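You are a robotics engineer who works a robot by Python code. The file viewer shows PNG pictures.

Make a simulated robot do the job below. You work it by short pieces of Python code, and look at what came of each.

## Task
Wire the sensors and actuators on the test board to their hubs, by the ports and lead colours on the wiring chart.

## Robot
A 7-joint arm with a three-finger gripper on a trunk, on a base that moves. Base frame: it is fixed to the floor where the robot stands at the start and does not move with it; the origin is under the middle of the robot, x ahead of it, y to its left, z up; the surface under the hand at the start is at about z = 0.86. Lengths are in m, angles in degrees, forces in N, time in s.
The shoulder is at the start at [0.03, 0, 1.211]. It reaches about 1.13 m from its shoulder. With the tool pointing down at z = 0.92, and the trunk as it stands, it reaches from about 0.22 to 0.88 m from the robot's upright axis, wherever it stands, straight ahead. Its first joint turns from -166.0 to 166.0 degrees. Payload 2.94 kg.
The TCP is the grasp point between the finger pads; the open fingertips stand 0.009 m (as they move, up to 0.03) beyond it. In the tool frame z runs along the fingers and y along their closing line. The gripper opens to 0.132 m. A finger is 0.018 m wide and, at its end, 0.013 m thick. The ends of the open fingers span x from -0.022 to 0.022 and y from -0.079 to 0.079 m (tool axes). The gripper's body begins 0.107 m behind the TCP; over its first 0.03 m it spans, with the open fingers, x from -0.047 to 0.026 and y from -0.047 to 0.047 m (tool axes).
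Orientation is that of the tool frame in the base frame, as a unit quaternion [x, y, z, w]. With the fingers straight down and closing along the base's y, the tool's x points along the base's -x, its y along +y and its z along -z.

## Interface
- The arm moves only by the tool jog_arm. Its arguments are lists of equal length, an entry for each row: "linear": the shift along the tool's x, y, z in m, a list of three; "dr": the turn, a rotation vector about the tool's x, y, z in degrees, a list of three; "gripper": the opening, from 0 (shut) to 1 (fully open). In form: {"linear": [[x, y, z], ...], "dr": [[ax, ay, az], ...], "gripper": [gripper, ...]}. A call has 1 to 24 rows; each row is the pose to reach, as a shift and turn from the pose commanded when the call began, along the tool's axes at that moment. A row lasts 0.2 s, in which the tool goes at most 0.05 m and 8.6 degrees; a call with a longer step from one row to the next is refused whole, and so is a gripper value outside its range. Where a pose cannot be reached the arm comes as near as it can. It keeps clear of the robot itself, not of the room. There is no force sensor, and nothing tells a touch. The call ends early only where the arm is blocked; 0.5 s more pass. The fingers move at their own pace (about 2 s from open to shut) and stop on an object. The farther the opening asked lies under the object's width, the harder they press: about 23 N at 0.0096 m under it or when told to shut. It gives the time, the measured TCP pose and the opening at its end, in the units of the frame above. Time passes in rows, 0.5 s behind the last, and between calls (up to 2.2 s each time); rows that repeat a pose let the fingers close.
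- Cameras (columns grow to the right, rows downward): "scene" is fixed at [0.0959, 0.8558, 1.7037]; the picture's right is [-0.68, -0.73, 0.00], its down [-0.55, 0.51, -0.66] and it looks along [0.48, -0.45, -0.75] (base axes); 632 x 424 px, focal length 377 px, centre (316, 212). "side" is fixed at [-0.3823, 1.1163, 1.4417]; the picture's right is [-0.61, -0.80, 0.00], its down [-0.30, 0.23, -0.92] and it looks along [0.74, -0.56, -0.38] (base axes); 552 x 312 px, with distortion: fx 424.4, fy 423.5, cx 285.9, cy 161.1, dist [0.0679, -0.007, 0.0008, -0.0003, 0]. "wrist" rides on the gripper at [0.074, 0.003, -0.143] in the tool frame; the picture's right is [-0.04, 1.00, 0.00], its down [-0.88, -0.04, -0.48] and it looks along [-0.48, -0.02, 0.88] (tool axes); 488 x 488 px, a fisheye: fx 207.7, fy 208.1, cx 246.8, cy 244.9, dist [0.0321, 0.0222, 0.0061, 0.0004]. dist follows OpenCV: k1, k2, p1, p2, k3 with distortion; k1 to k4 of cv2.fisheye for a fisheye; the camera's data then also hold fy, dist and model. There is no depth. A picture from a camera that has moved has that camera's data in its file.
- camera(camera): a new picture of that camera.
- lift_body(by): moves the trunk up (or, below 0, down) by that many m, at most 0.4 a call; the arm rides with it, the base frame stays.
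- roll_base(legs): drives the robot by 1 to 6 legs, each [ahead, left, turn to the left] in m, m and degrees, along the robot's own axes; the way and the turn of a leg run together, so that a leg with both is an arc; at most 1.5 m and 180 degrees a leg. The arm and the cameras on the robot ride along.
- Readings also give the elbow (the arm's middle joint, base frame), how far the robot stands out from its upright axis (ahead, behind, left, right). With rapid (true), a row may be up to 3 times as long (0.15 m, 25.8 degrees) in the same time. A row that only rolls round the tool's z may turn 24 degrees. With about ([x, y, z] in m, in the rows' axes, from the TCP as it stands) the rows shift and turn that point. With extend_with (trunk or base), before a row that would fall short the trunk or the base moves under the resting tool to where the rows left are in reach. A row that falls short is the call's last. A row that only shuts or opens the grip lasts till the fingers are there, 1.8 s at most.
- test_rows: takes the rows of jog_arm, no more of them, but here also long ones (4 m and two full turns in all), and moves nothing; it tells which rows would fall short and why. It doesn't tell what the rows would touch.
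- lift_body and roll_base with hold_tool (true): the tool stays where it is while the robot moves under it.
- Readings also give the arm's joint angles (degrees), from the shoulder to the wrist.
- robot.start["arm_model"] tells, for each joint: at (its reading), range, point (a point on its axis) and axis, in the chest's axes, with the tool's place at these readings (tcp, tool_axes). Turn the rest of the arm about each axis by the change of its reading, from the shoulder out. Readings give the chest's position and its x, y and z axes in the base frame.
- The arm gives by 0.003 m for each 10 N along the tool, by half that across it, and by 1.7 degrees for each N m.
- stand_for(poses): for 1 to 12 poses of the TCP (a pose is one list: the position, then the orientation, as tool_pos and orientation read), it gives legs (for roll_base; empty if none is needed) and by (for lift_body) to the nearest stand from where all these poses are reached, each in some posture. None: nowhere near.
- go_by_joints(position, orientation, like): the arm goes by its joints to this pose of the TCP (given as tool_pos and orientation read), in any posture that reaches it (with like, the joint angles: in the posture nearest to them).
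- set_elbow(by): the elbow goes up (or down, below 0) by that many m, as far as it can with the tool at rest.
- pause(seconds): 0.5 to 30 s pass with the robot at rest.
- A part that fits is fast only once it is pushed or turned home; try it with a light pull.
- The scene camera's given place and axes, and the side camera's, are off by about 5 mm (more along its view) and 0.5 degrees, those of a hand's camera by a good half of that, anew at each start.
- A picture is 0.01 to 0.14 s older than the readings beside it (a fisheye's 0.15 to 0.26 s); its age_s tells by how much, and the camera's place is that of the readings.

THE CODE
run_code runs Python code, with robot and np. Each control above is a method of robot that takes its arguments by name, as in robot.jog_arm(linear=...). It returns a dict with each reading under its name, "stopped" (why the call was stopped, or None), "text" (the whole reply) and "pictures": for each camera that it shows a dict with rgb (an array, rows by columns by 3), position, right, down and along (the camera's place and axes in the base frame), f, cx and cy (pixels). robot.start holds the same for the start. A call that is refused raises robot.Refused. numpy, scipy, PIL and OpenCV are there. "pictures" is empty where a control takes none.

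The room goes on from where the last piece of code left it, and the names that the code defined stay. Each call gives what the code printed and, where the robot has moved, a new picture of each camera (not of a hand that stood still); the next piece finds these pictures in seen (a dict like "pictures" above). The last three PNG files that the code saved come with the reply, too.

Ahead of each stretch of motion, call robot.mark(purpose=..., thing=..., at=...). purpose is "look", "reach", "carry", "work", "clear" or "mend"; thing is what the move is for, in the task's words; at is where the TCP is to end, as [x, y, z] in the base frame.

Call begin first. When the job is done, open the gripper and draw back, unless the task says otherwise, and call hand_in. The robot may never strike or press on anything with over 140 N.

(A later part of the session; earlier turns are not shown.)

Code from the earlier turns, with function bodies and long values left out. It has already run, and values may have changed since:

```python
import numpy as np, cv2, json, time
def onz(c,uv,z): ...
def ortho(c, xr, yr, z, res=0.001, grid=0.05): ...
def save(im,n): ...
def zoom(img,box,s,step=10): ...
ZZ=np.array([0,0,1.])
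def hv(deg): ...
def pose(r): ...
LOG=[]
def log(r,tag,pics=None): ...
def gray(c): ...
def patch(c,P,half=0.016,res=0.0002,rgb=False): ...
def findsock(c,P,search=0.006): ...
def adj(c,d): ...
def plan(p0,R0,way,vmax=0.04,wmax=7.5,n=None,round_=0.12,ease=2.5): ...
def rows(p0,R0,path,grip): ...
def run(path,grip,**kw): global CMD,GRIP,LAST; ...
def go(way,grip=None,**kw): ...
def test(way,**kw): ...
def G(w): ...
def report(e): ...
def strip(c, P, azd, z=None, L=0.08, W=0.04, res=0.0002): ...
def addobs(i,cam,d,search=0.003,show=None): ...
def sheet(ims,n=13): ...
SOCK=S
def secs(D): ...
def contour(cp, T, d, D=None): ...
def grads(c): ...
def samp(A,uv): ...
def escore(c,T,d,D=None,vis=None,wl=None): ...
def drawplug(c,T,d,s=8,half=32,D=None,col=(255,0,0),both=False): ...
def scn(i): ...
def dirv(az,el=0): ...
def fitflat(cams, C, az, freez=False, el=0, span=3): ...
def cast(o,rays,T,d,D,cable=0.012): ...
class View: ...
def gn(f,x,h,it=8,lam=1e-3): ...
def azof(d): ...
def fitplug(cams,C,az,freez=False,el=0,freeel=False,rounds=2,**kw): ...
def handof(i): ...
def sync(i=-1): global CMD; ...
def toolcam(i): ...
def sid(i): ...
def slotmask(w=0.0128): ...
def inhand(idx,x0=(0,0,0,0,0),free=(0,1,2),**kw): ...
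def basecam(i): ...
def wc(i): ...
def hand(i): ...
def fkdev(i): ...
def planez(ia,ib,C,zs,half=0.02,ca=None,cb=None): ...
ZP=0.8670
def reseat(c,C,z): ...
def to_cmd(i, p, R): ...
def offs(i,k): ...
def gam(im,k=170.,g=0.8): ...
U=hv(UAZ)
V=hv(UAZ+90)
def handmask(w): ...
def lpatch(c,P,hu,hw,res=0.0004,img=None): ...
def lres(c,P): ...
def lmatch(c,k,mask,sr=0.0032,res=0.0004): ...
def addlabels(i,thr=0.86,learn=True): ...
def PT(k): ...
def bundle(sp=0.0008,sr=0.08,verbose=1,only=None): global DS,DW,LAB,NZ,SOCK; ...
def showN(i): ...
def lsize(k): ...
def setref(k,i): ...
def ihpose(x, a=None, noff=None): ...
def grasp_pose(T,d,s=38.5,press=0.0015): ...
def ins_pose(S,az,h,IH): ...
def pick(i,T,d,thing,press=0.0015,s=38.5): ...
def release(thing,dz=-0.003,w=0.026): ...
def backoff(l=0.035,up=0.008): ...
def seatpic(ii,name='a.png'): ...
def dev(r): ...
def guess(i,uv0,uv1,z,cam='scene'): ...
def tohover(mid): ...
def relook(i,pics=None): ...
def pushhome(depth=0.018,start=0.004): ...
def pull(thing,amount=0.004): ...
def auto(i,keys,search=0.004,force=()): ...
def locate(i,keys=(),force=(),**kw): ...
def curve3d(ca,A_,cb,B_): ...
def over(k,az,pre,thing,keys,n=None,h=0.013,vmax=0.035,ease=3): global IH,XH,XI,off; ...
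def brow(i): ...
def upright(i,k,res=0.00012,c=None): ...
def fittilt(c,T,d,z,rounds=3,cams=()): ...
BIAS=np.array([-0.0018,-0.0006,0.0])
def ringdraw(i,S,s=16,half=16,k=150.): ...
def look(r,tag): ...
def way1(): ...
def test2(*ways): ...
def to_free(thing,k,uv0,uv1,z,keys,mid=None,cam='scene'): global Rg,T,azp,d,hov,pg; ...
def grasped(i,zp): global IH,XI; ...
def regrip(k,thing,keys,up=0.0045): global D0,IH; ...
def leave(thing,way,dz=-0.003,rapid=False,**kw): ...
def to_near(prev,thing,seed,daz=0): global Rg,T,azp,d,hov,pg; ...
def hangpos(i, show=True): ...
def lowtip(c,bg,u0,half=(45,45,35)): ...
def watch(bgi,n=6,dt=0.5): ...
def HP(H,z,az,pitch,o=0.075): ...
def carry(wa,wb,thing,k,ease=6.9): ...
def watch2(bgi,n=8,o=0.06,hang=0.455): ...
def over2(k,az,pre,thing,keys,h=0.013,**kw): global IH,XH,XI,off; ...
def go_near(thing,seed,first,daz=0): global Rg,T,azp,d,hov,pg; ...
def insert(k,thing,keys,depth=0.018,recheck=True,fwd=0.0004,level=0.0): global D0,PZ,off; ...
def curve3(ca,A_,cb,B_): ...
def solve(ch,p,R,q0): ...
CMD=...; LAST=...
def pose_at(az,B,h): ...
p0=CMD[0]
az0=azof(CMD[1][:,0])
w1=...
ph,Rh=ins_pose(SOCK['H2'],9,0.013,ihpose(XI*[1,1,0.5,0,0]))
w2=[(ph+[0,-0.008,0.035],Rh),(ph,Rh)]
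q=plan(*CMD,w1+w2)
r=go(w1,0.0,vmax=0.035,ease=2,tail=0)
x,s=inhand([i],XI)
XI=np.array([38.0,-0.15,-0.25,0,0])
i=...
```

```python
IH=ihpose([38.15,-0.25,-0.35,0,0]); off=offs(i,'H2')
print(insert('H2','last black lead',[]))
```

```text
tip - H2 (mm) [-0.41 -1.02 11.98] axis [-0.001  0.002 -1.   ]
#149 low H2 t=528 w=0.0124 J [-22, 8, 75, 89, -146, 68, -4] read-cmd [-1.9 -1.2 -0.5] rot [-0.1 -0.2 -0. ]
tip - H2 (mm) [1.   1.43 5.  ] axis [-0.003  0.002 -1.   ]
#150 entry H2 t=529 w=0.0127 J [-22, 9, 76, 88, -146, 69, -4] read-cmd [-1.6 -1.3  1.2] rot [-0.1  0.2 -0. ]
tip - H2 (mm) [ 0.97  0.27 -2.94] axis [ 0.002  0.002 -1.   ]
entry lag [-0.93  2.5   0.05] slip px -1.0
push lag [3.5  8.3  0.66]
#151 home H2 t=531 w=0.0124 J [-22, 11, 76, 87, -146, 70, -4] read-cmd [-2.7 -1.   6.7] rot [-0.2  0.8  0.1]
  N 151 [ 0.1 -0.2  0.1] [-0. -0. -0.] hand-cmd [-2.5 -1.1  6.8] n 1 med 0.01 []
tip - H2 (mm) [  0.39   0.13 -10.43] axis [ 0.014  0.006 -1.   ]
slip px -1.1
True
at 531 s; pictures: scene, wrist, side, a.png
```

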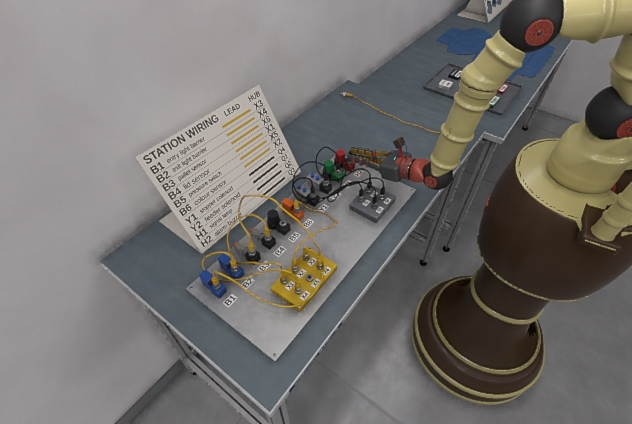

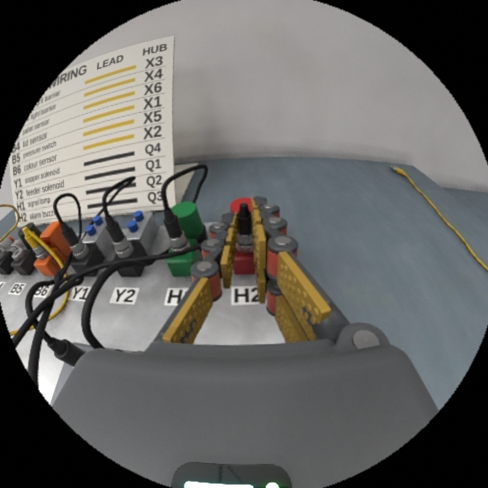

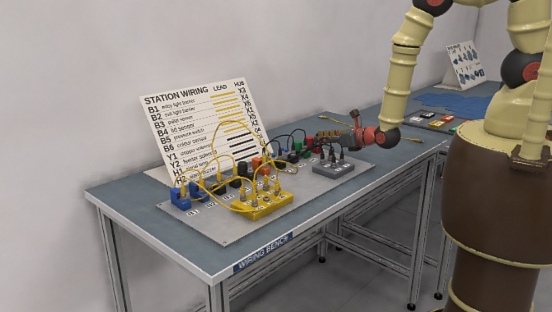

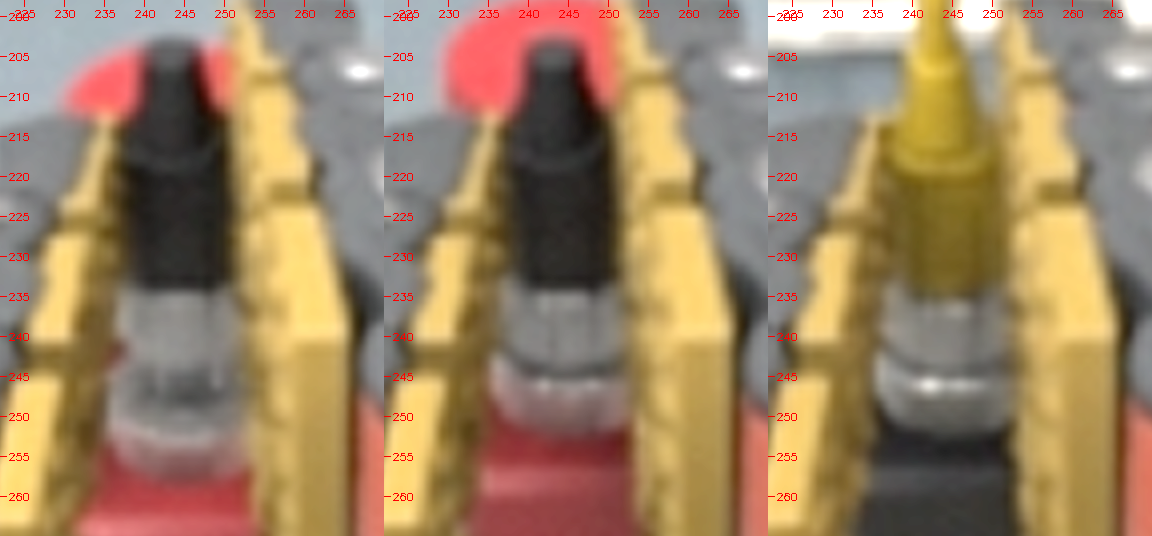

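```python
save(np.hstack([upright(151,'H2'),upright(140,'Q3'),upright(151,'H1'),upright(116,'B2'),upright(101,'B3'),upright(92,'X3')]),'a.png')
seatpic([148,151,140,101],'b.png')
```

```text
at 531 s; pictures: a.png, b.png
```

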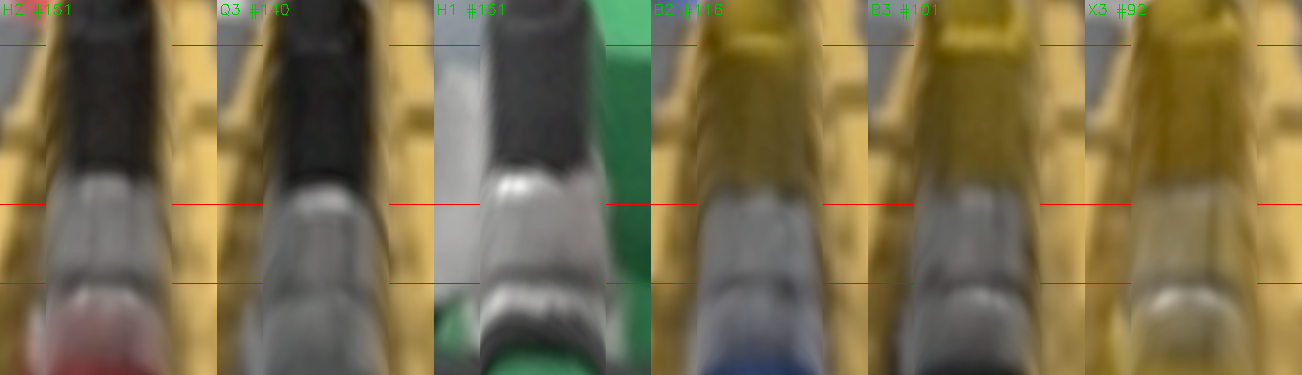

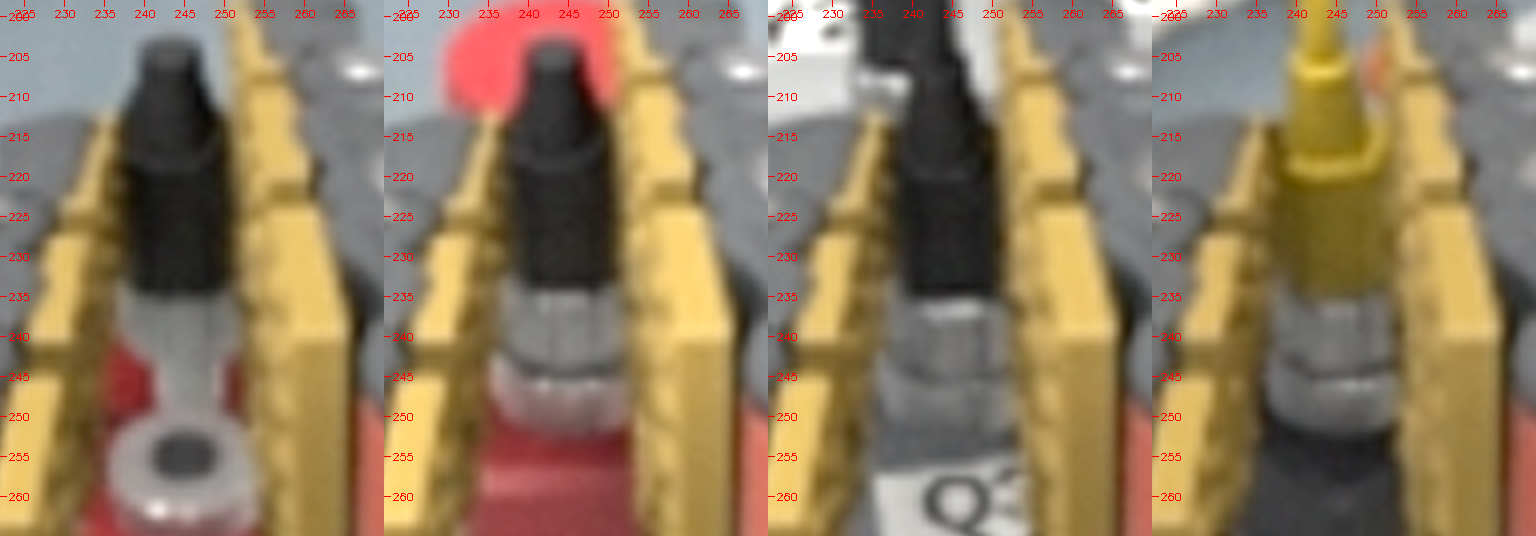

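```python
regrip('H2','last black lead',[],up=0.0035)
j=len(LOG)-1
save(np.hstack([upright(151,'H2'),upright(j,'H2'),upright(140,'Q3'),upright(j,'H1')]),'b.png')
```

```text
tip - H2 (mm) [  0.39   0.13 -10.43] axis [ 0.014  0.006 -1.   ]
push lag [5.4  6.57 1.11]
#152 pressed H2 t=534 w=0.0096 J [-22, 11, 76, 87, -146, 70, -3] read-cmd [-2.6 -1.   6.3] rot [-0.2  1.2 -0. ]
  N 152 [ 0.2  0.3 -0.8] [ 0.02  0.03 -0.02] hand-cmd [-3.4 -1.3  6.6] n 3 med 0.06 []
tip - H2 (mm) [ -0.29   0.02 -10.76] axis [ 0.019  0.007 -1.   ]
at 534 s; pictures: scene, wrist, side, a.png, b.png
```

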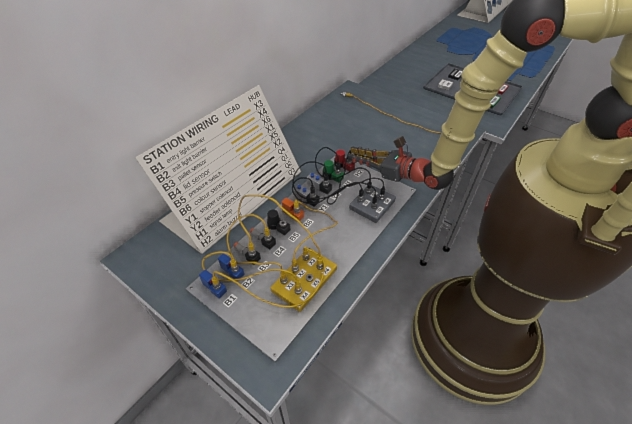

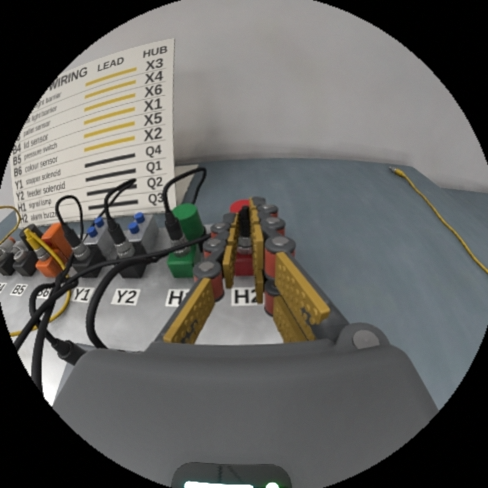

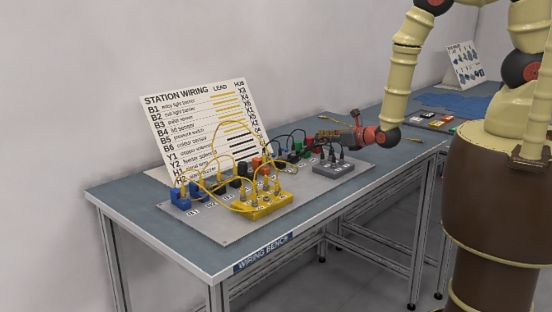

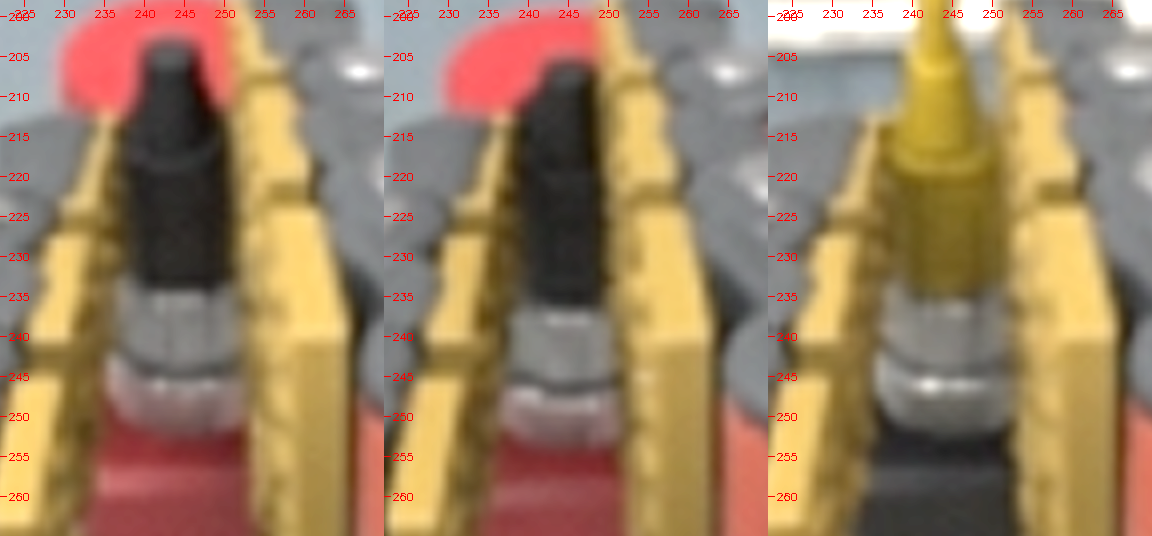

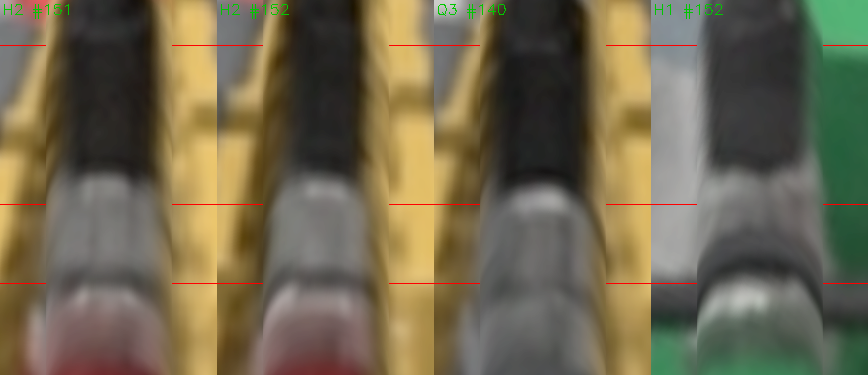

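```python
ok=pull('last black lead in H2')
i=look(LAST,'pulled H2'); locate(i,[])
print(ok, LAST['width'])
save(np.hstack([upright(152,'H2'),upright(i,'H2'),upright(140,'Q3')]),'b.png'); seatpic([152,i])
```

```text
pull lag [ 0.12  0.1  -0.21] hand rose 4.1 mm of 10.6
#153 pulled H2 t=535 w=0.0002 J [-22, 9, 76, 89, -147, 69, -4] read-cmd [-3.7 -1.5 -0.3] rot [ 0.1 -0.1  0.1]
  N 153 [-0.4  0.8  1.4] [ 0.01 -0.09  0.03] hand-cmd [-3.3 -1.2 -1.8] n 3 med 0.06 []
False 0.0002
at 535 s; pictures: scene, wrist, side, b.png, a.png
```

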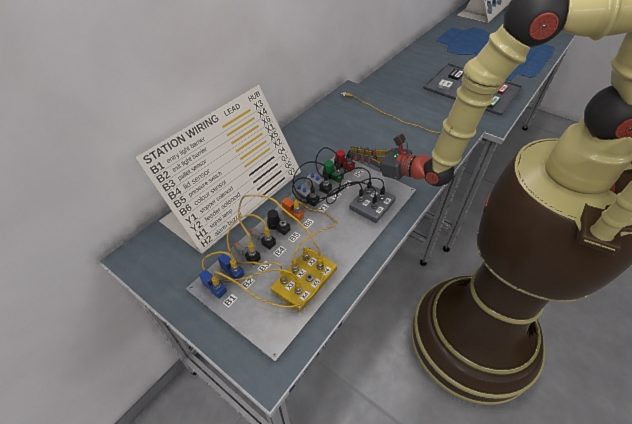

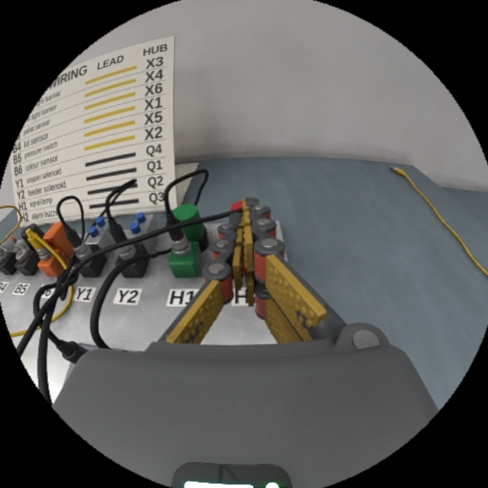

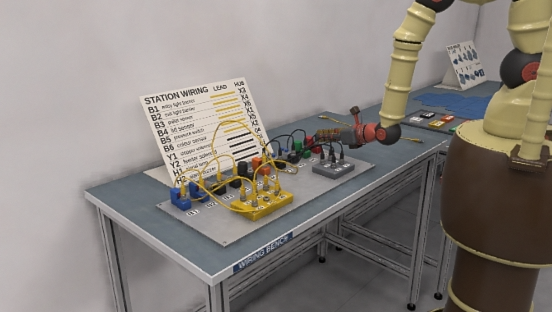

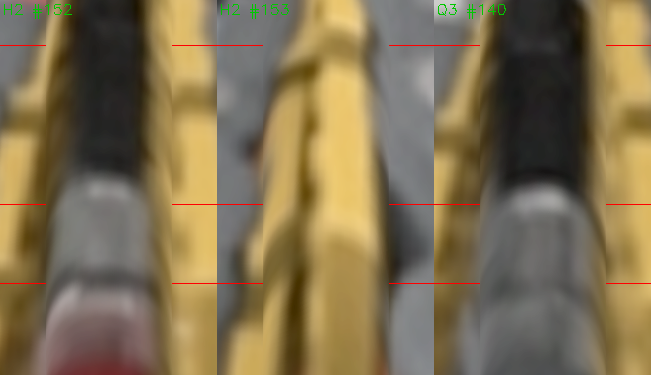

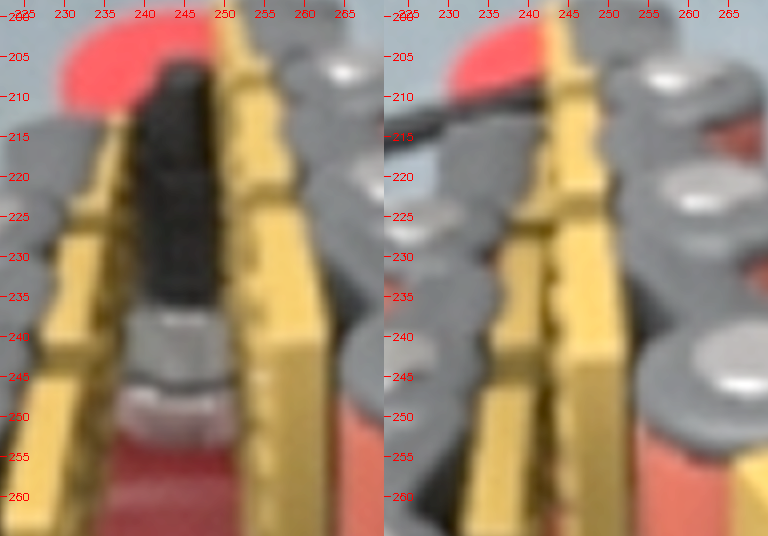

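```python
p,R=CMD
robot.mark(purpose='mend',thing='last black lead in H2, grip anew',at=(p-[0,0,0.004]).tolist())
r=run([(p,R),(p,R)],[G(0.022)]*2)
i=look(r,'open H2'); locate(i,[])
save(np.hstack([upright(152,'H2'),upright(i,'H2'),upright(140,'Q3')]),'b.png'); seatpic([152,i])
save(np.hstack([gam(zoom(LOG[i]['pics']['scene']['rgb'],(330,135,370,175),12,10),190.),gam(zoom(LOG[i]['pics']['side']['rgb'],(298,118,338,158),12,10),190.)]),'c.png')
```

```text
#154 open H2 t=536 w=0.0223 J [-21, 9, 76, 89, -147, 69, -4] read-cmd [-3.1 -1.8 -0.7] rot [ 0.  -0.1  0.1]
  N 154 [-0.4 -0.5  0. ] [-0.01  0.06  0.07] hand-cmd [-2.7 -1.1 -0.3] n 4 med 0.05 []
at 536 s; pictures: scene, wrist, side, b.png, a.png, c.png
```

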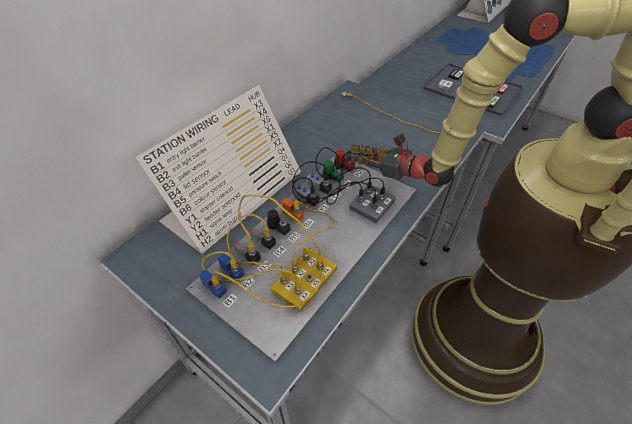

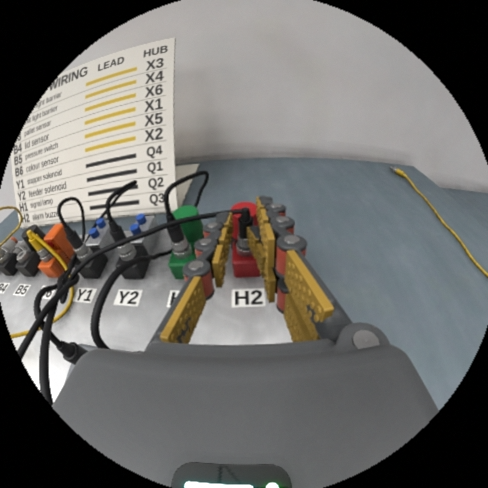

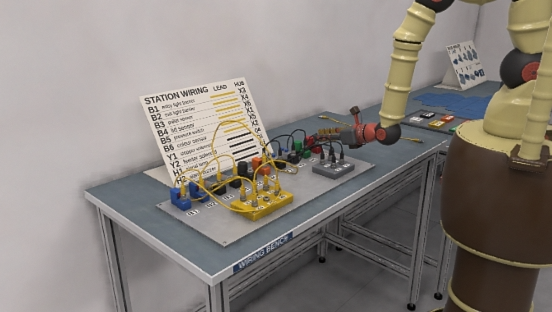

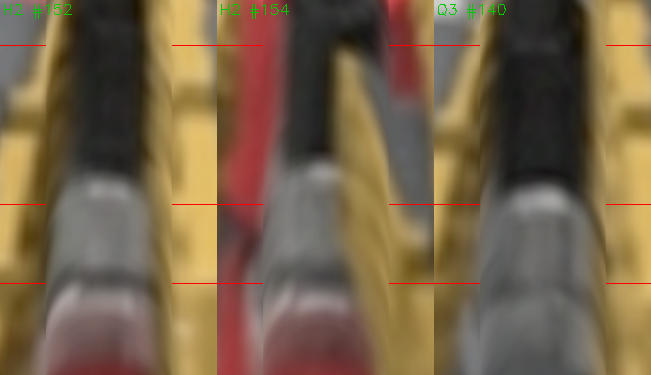

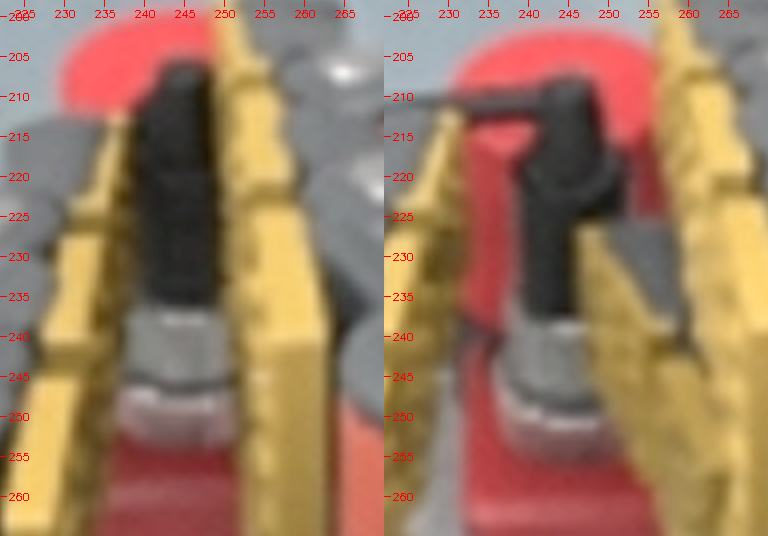

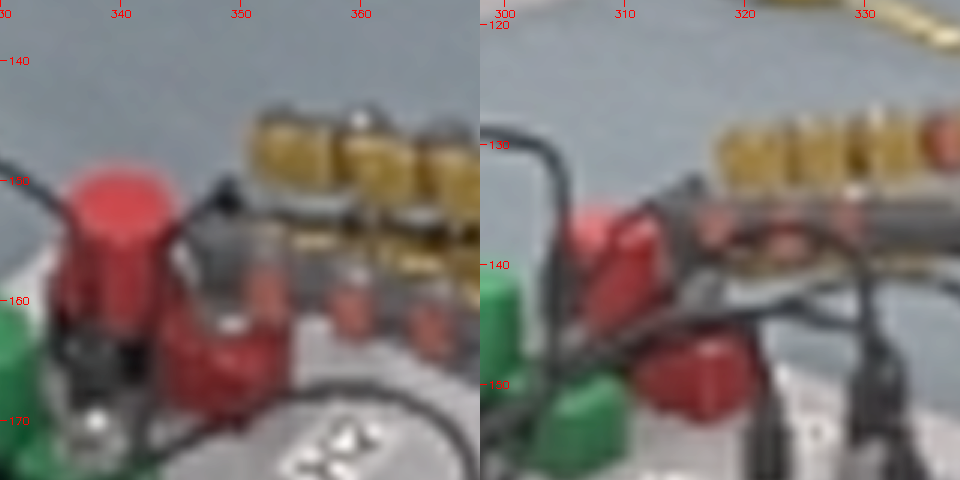

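```python
p,R=CMD; h9=hv(9)
robot.mark(purpose='mend',thing='last black lead in H2, grip anew',at=(p-h9*0.010).tolist())
r=run([(p-h9*0.005,R),(p-h9*0.010,R)],G(0.026))
i=look(r,'backed H2'); locate(i,[])
def fitstand(i,k,cams,rounds=3):
    S=SOCK[k]; x=np.array([-10.,0,0,0,0])
    def Td(x):
        dd=-ZZ-np.radians(x[1])*U-np.radians(x[2])*V; dd/=np.linalg.norm(dd); return S+(x[3]*U+x[4]*V)*1e-3-dd*x[0]*1e-3,dd
    return Td
Td=fitstand(i,'H2',None)
T_,d_=Td([-11,0,0,0,0])
save(np.hstack([drawplug(wc(i),T_,d_,8,32,both=True),drawplug(scn(i),T_,d_,16,16)]),'a.png')
save(np.hstack([upright(152,'H2'),upright(i,'H2'),upright(i,'H1')]),'b.png')
save(np.hstack([drawplug(sid(i),T_,d_,16,16,both=True),drawplug(sid(i),SOCK['H1']-[0,0,0.011],d_,16,16)]),'c.png')
```

```text
#155 backed H2 t=537 w=0.0264 J [-22, 8, 76, 90, -146, 69, -3] read-cmd [-0.6 -2.1  0.1] rot [ 0.1 -0.2 -0.1]
  N 155 [-0.9  0.1 -0.9] [0.01 0.05 0.01] hand-cmd [-1.5 -1.2  0.7] n 3 med 0.04 []
at 537 s; pictures: scene, wrist, side, a.png, b.png, c.png
```

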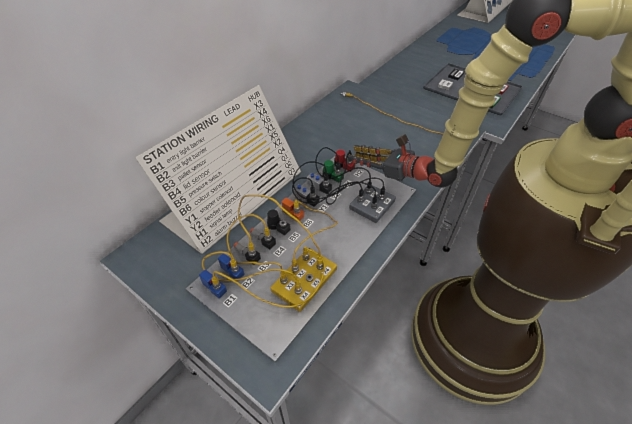

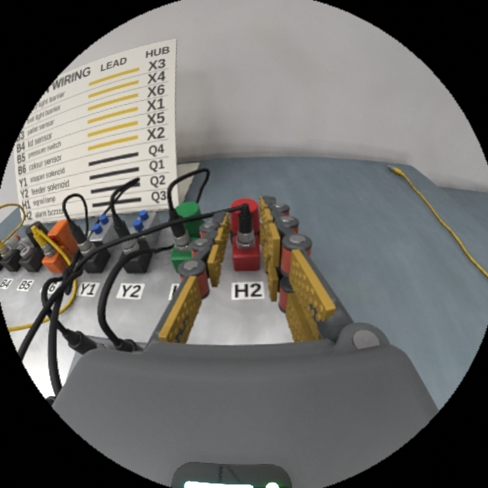

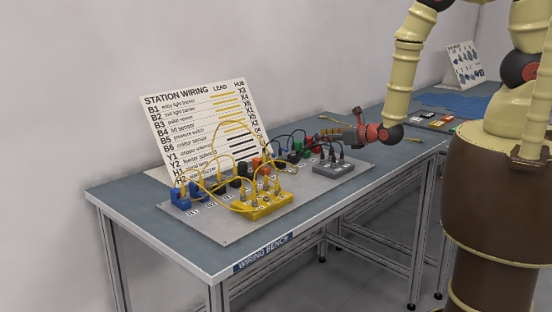

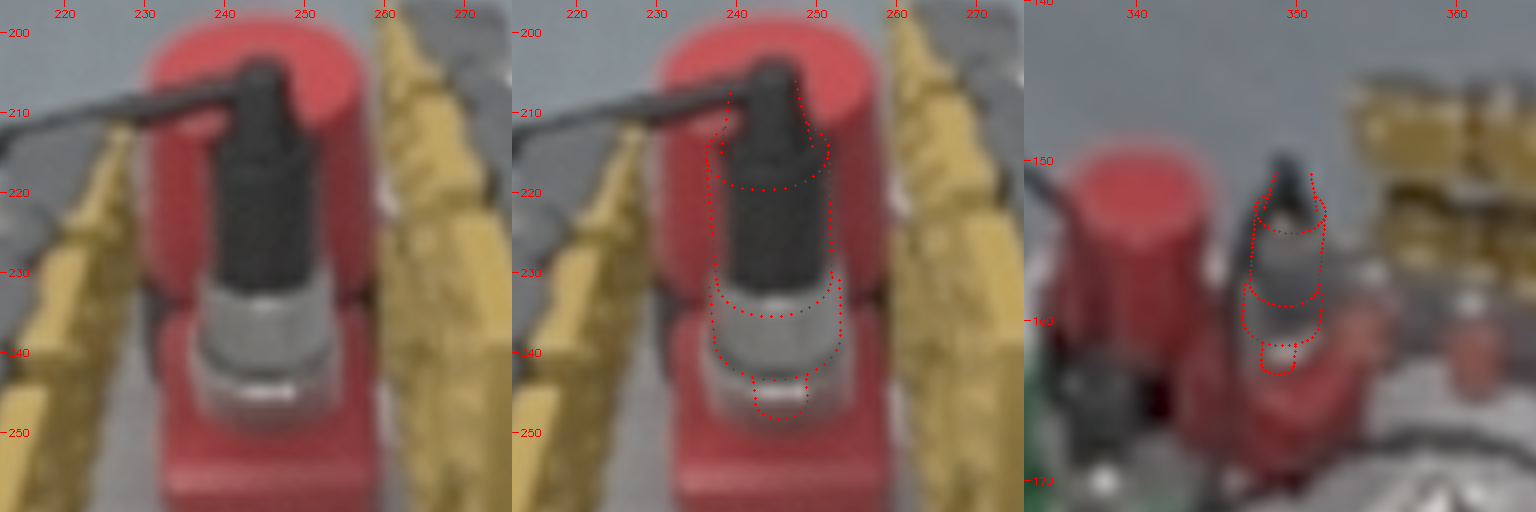

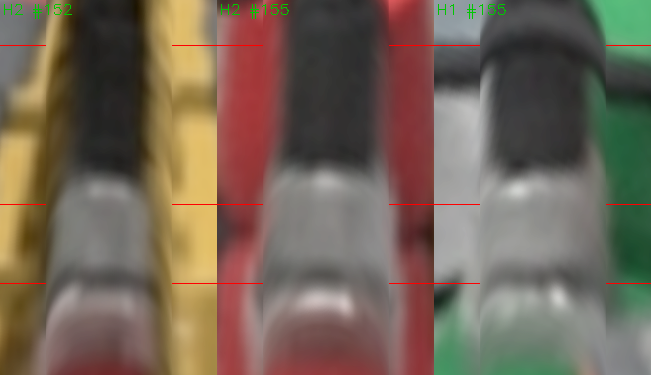

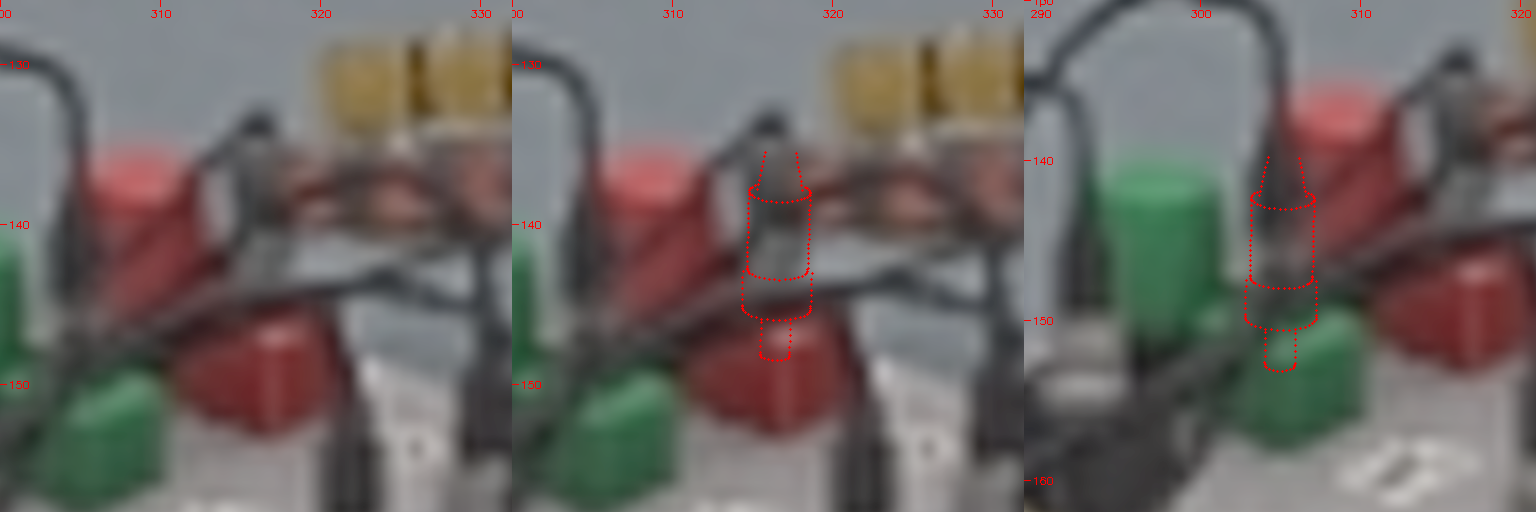

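```python
IH=ihpose([39.6,0,0,0,0])
pq,Rq=ins_pose(SOCK['H2'],9,-0.0093,IH); Rq=CMD[1]; pq=SOCK['H2']+[0,0,-0.0093]-hand(i)[1]@IH[0]
pq,_=to_cmd(i,pq+h9*0.002+V*(-0.0003),Rq); print((pq-CMD[0])*1e3)
robot.mark(purpose='mend',thing='last black lead in H2, grip anew',at=pq.tolist())
r=run([((CMD[0]+pq)/2,Rq),(pq,Rq),(pq,Rq),(pq,Rq)],[G(0.026)]*3+[0.0])
i1=look(r,'regripped H2'); locate(i1,[]); D0=dev(r)
if r['width']>0.0118:
    robot.mark(purpose='work',thing='last black lead into H2',at=(pq-[0,0,0.002]).tolist())
    r=run([(pq-[0,0,h],Rq) for h in (0.002,0.0045,0.007,0.009)],0.0); print('push lag',(dev(r)-D0).round(2))
    i2=look(r,'pressed H2'); locate(i2,[]); offs(i2,'H2')
    save(np.hstack([upright(155,'H2'),upright(i1,'H2'),upright(i2,'H2'),upright(140,'Q3')]),'b.png'); seatpic([i1,i2,140])
else: seatpic([155,i1])
```

```text
[11.155   1.9646 -4.6103]
#156 regripped H2 t=539 w=0.0127 J [-21, 10, 76, 88, -147, 69, -4] read-cmd [-1.5 -1.4  0. ] rot [ 0.1 -0.1 -0.1]
  N 156 [-0.4  0.6 -0.4] [0.02 0.01 0.01] hand-cmd [-2.3 -1.1 -0.1] n 3 med 0.03 []
push lag [4.52 8.   1.04]
#157 pressed H2 t=540 w=0.0127 J [-22, 11, 76, 86, -146, 70, -4] read-cmd [-1.7 -0.9  8.1] rot [-0.1  1.2  0. ]
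  N 157 [ 0.1  0.7 -0.3] [0.02 0.02 0.03] hand-cmd [-2.4 -1.1  7.7] n 2 med 0.02 []
tip - H2 (mm) [  1.99   0.12 -10.66] axis [ 0.02 -0.   -1.  ]
at 540 s; pictures: scene, wrist, side, b.png, a.png
```

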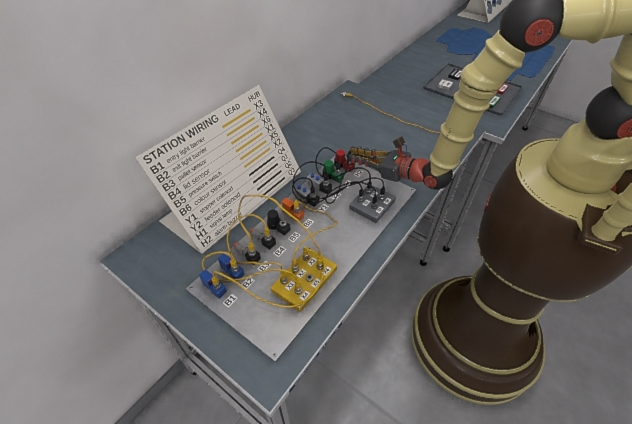

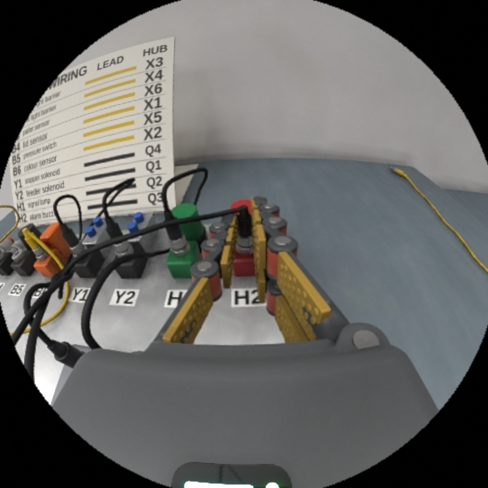

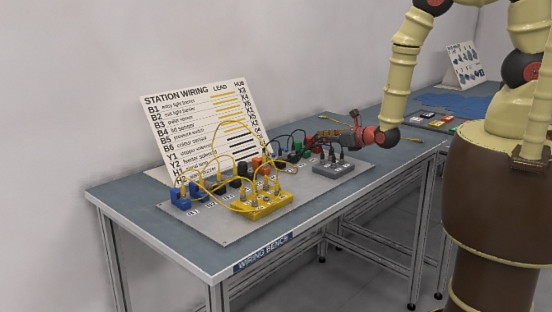

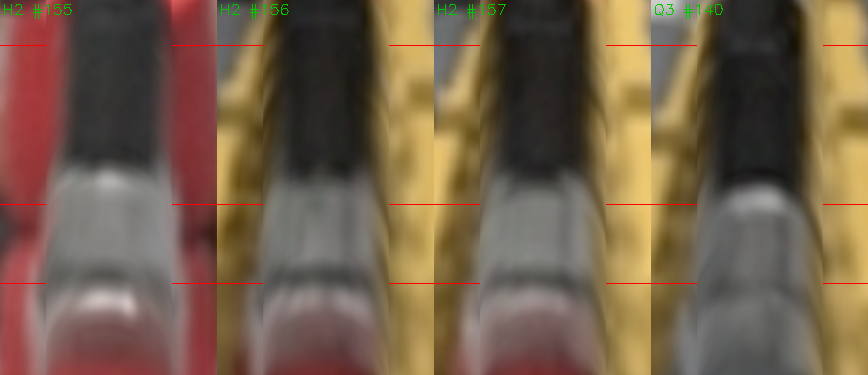

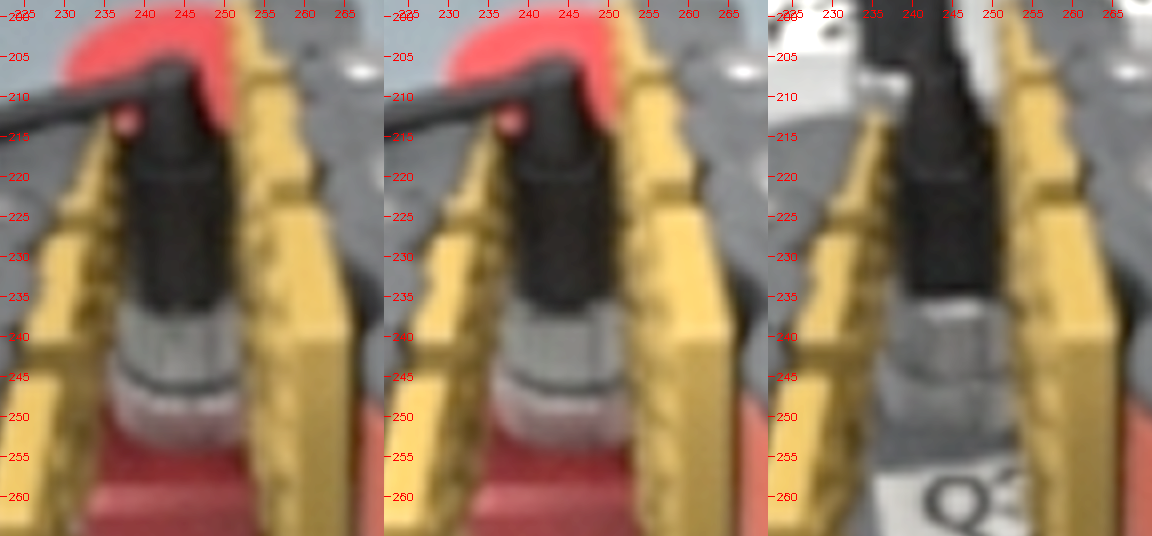

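```python
j=len(LOG)-1
save(np.hstack([ortho(scn(j),(0.9,1.15),(-0.30,-0.10),ZP,0.0004),ortho(wc(135),(0.9,1.15),(-0.30,-0.10),ZP,0.0004),ortho(wc(147),(0.9,1.15),(-0.30,-0.10),ZP,0.0004)]),'a.png')
TF,dF=guess(j,(342.3,93.3),(353.5,94),ZP)
save(drawplug(scn(j),TF,dF,16,16,both=True),'b.png')
print(onz(scn(j),np.array([[348,80.],[300,105]]),0.86))
ch=np.array(LAST['chest position']); print(solve(ch,*grasp_pose(TF,dF),[25,60,5,60,-15,40,-30]))
```

```text
plug [ 1.0518 -0.1783  0.867 ] 41.4 4.9
[[ 1.1191 -0.2832  0.86  ]
 [ 1.1149 -0.0007  0.86  ]]
([28, 70, 2, 48, 16, 50, -59], 0.0, 'wrist r 0.835 z 1.15')
at 540 s; pictures: a.png, b.png
```

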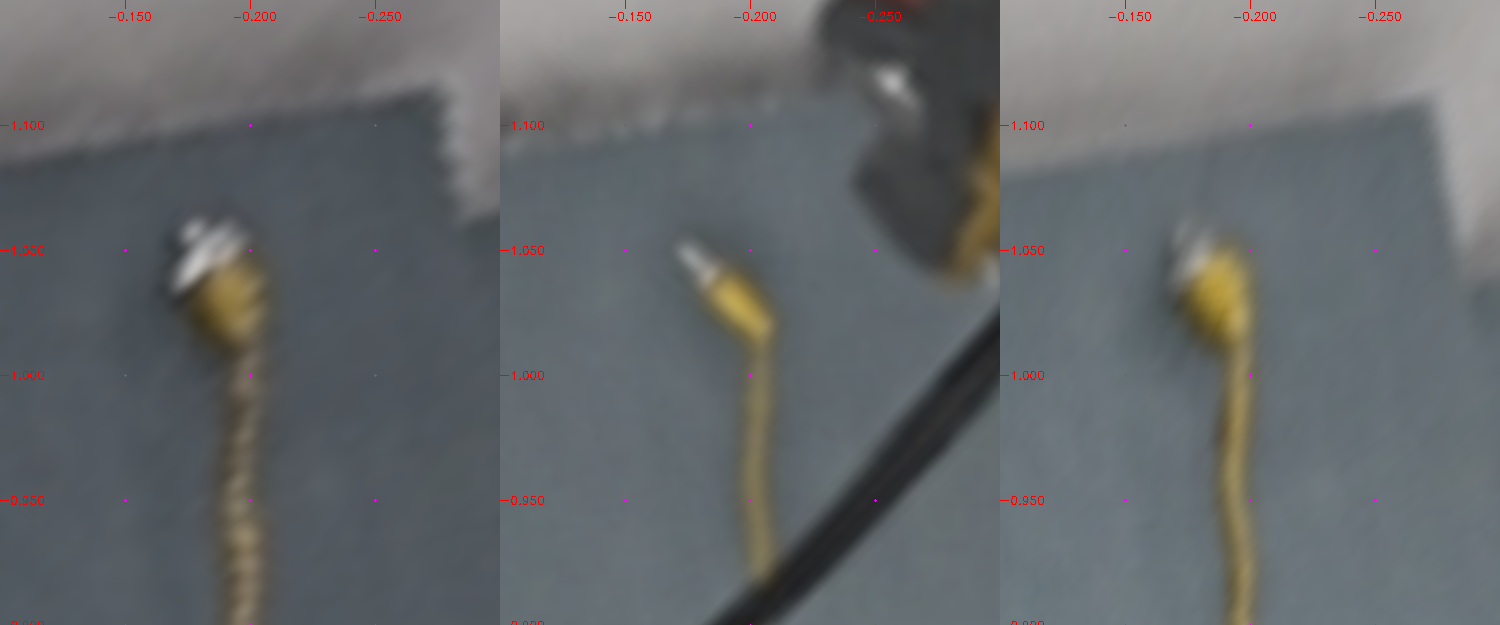

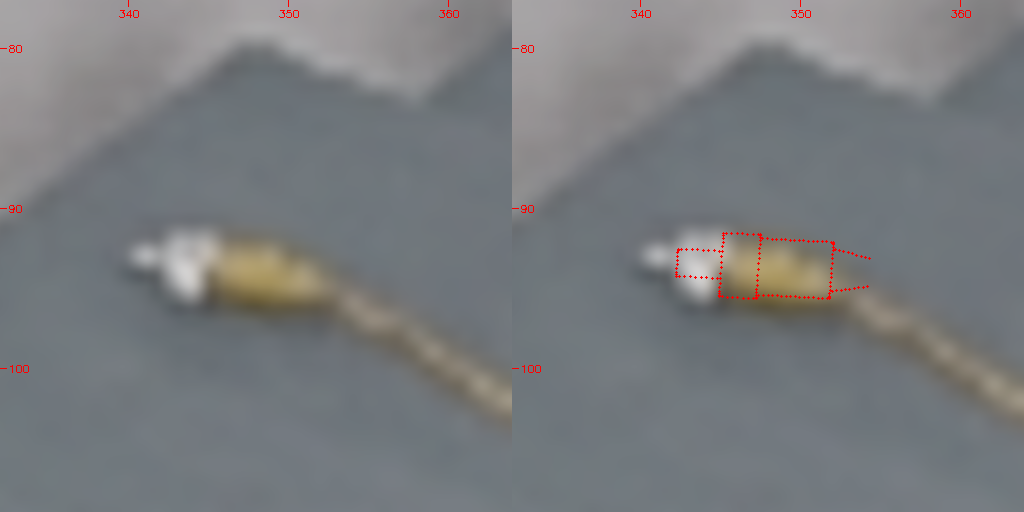

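```python
TF,dF=guess(j,(340,93),(352.5,95),ZP)
T,d=TF,dF
pg,Rg=grasp_pose(T,d); hov=pg+[0,0,0.04]-BIAS; azp=azof(d)-180
p=CMD[0]
way=[backoff(),(p-hv(9)*0.025+[0,-0.03,0.115],-12,42),([0.83,-0.07,1.09],-80,86),(hov+[-0.015,0,0.05],azp+10,103),(hov,Rg)]
ok=test2(way+[(pg,Rg)]); print(len(plan(*CMD,way,vmax=0.045,wmax=9.5,ease=2,tail=3)))
txt=test(way+[(pg,Rg)]); print(txt)
if ok and 'every row' in txt:
    if pull('last black lead in H2'):
        print('width',LAST['width'])
        r=leave('last black lead in H2',way,vmax=0.045,wmax=9.5,ease=2,tail=3,n=22,rapid=True)
        i=look(r,'hover far')
        T,d,s=fitplug([wc(i)],T-0.025*d,azof(d),margin=4,rounds=4); print(T,round(azof(d),1),round(s,1))
        save(drawplug(wc(i),T,d,8,34,both=True),'a.png')
```

```text
plug [ 1.0601 -0.172   0.867 ] 30.0 3.6
ik worst 0.0000 min [ -25.   -0.    7.   47. -146.   32.  -90.] max [ 26.  67.  76. 106.  13.  69.  -4.] step [ 7.  8. 15. 10. 25. 16. 20.]
24
every row is in reach
pull lag [-3.41 -2.3  -0.28] hand rose 1.7 mm of 12.0
width 0.0127
#158 hover far t=547 w=0.0278 J [26, 61, 7, 54, 14, 46, -45] read-cmd [-1.7 -0.1 -0.6] rot [-0.3 -0.4 -0.1]
[ 1.0571 -0.1698  0.867 ] 34.3 3.8
at 547 s; pictures: scene, wrist, side, a.png
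```

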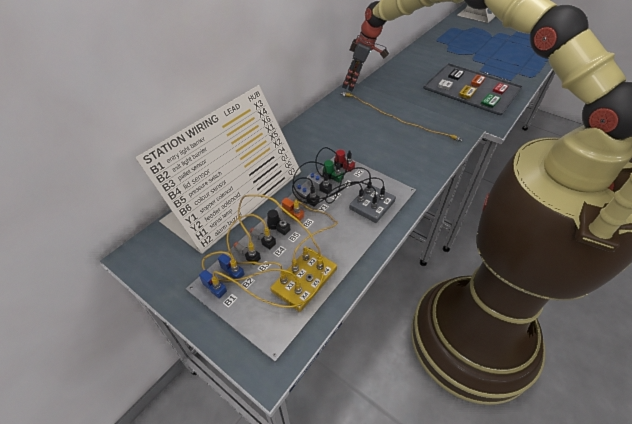

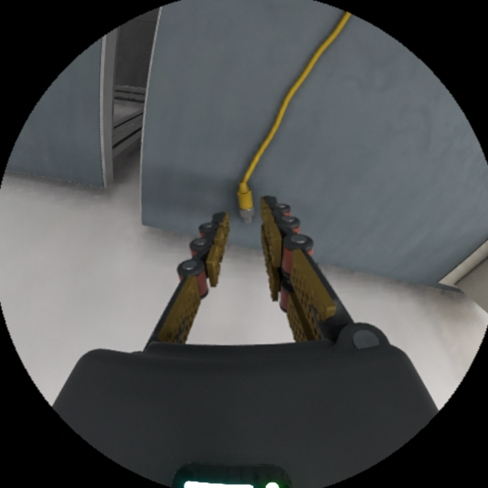

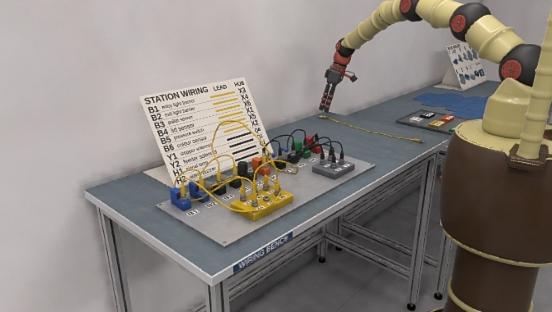

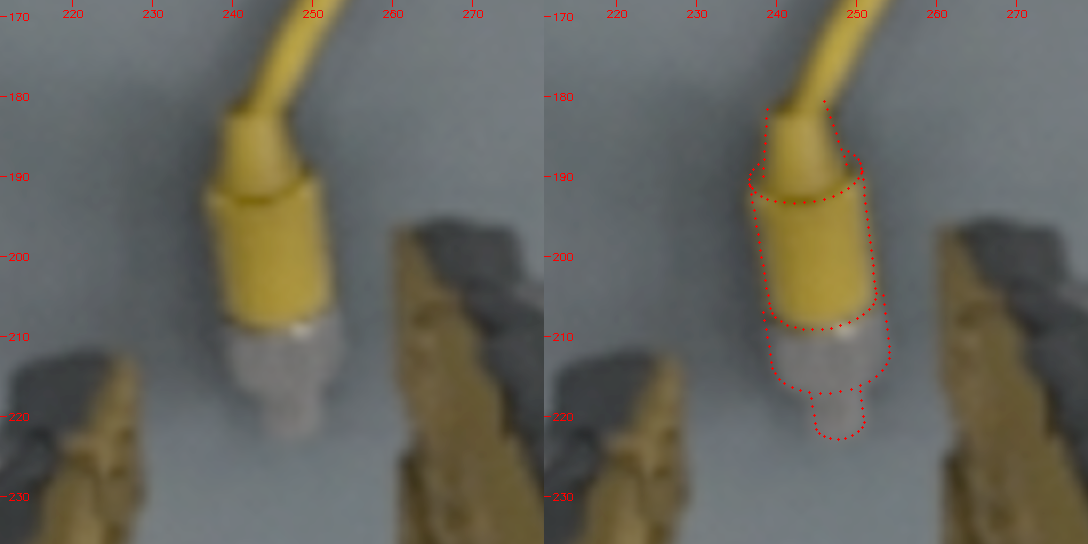

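```python
import inspect
r=pick(i,T,d,'last yellow lead, far plug',s=39.5,press=0.0008); i=look(r,'closed'); print(grasped(i,ZP))
```

```text
#159 closed t=549 w=0.0127 J [27, 64, 8, 52, 15, 45, -51] read-cmd [-1.4 -0.6  0.7] rot [-0.4 -0.1  0.3]
in hand [39.83  0.01  1.25  0.    0.  ] 4.2 low corner z 0.8589 tip z-plane 0.5 mm
True
at 549 s; pictures: scene, wrist, side, g.png
```

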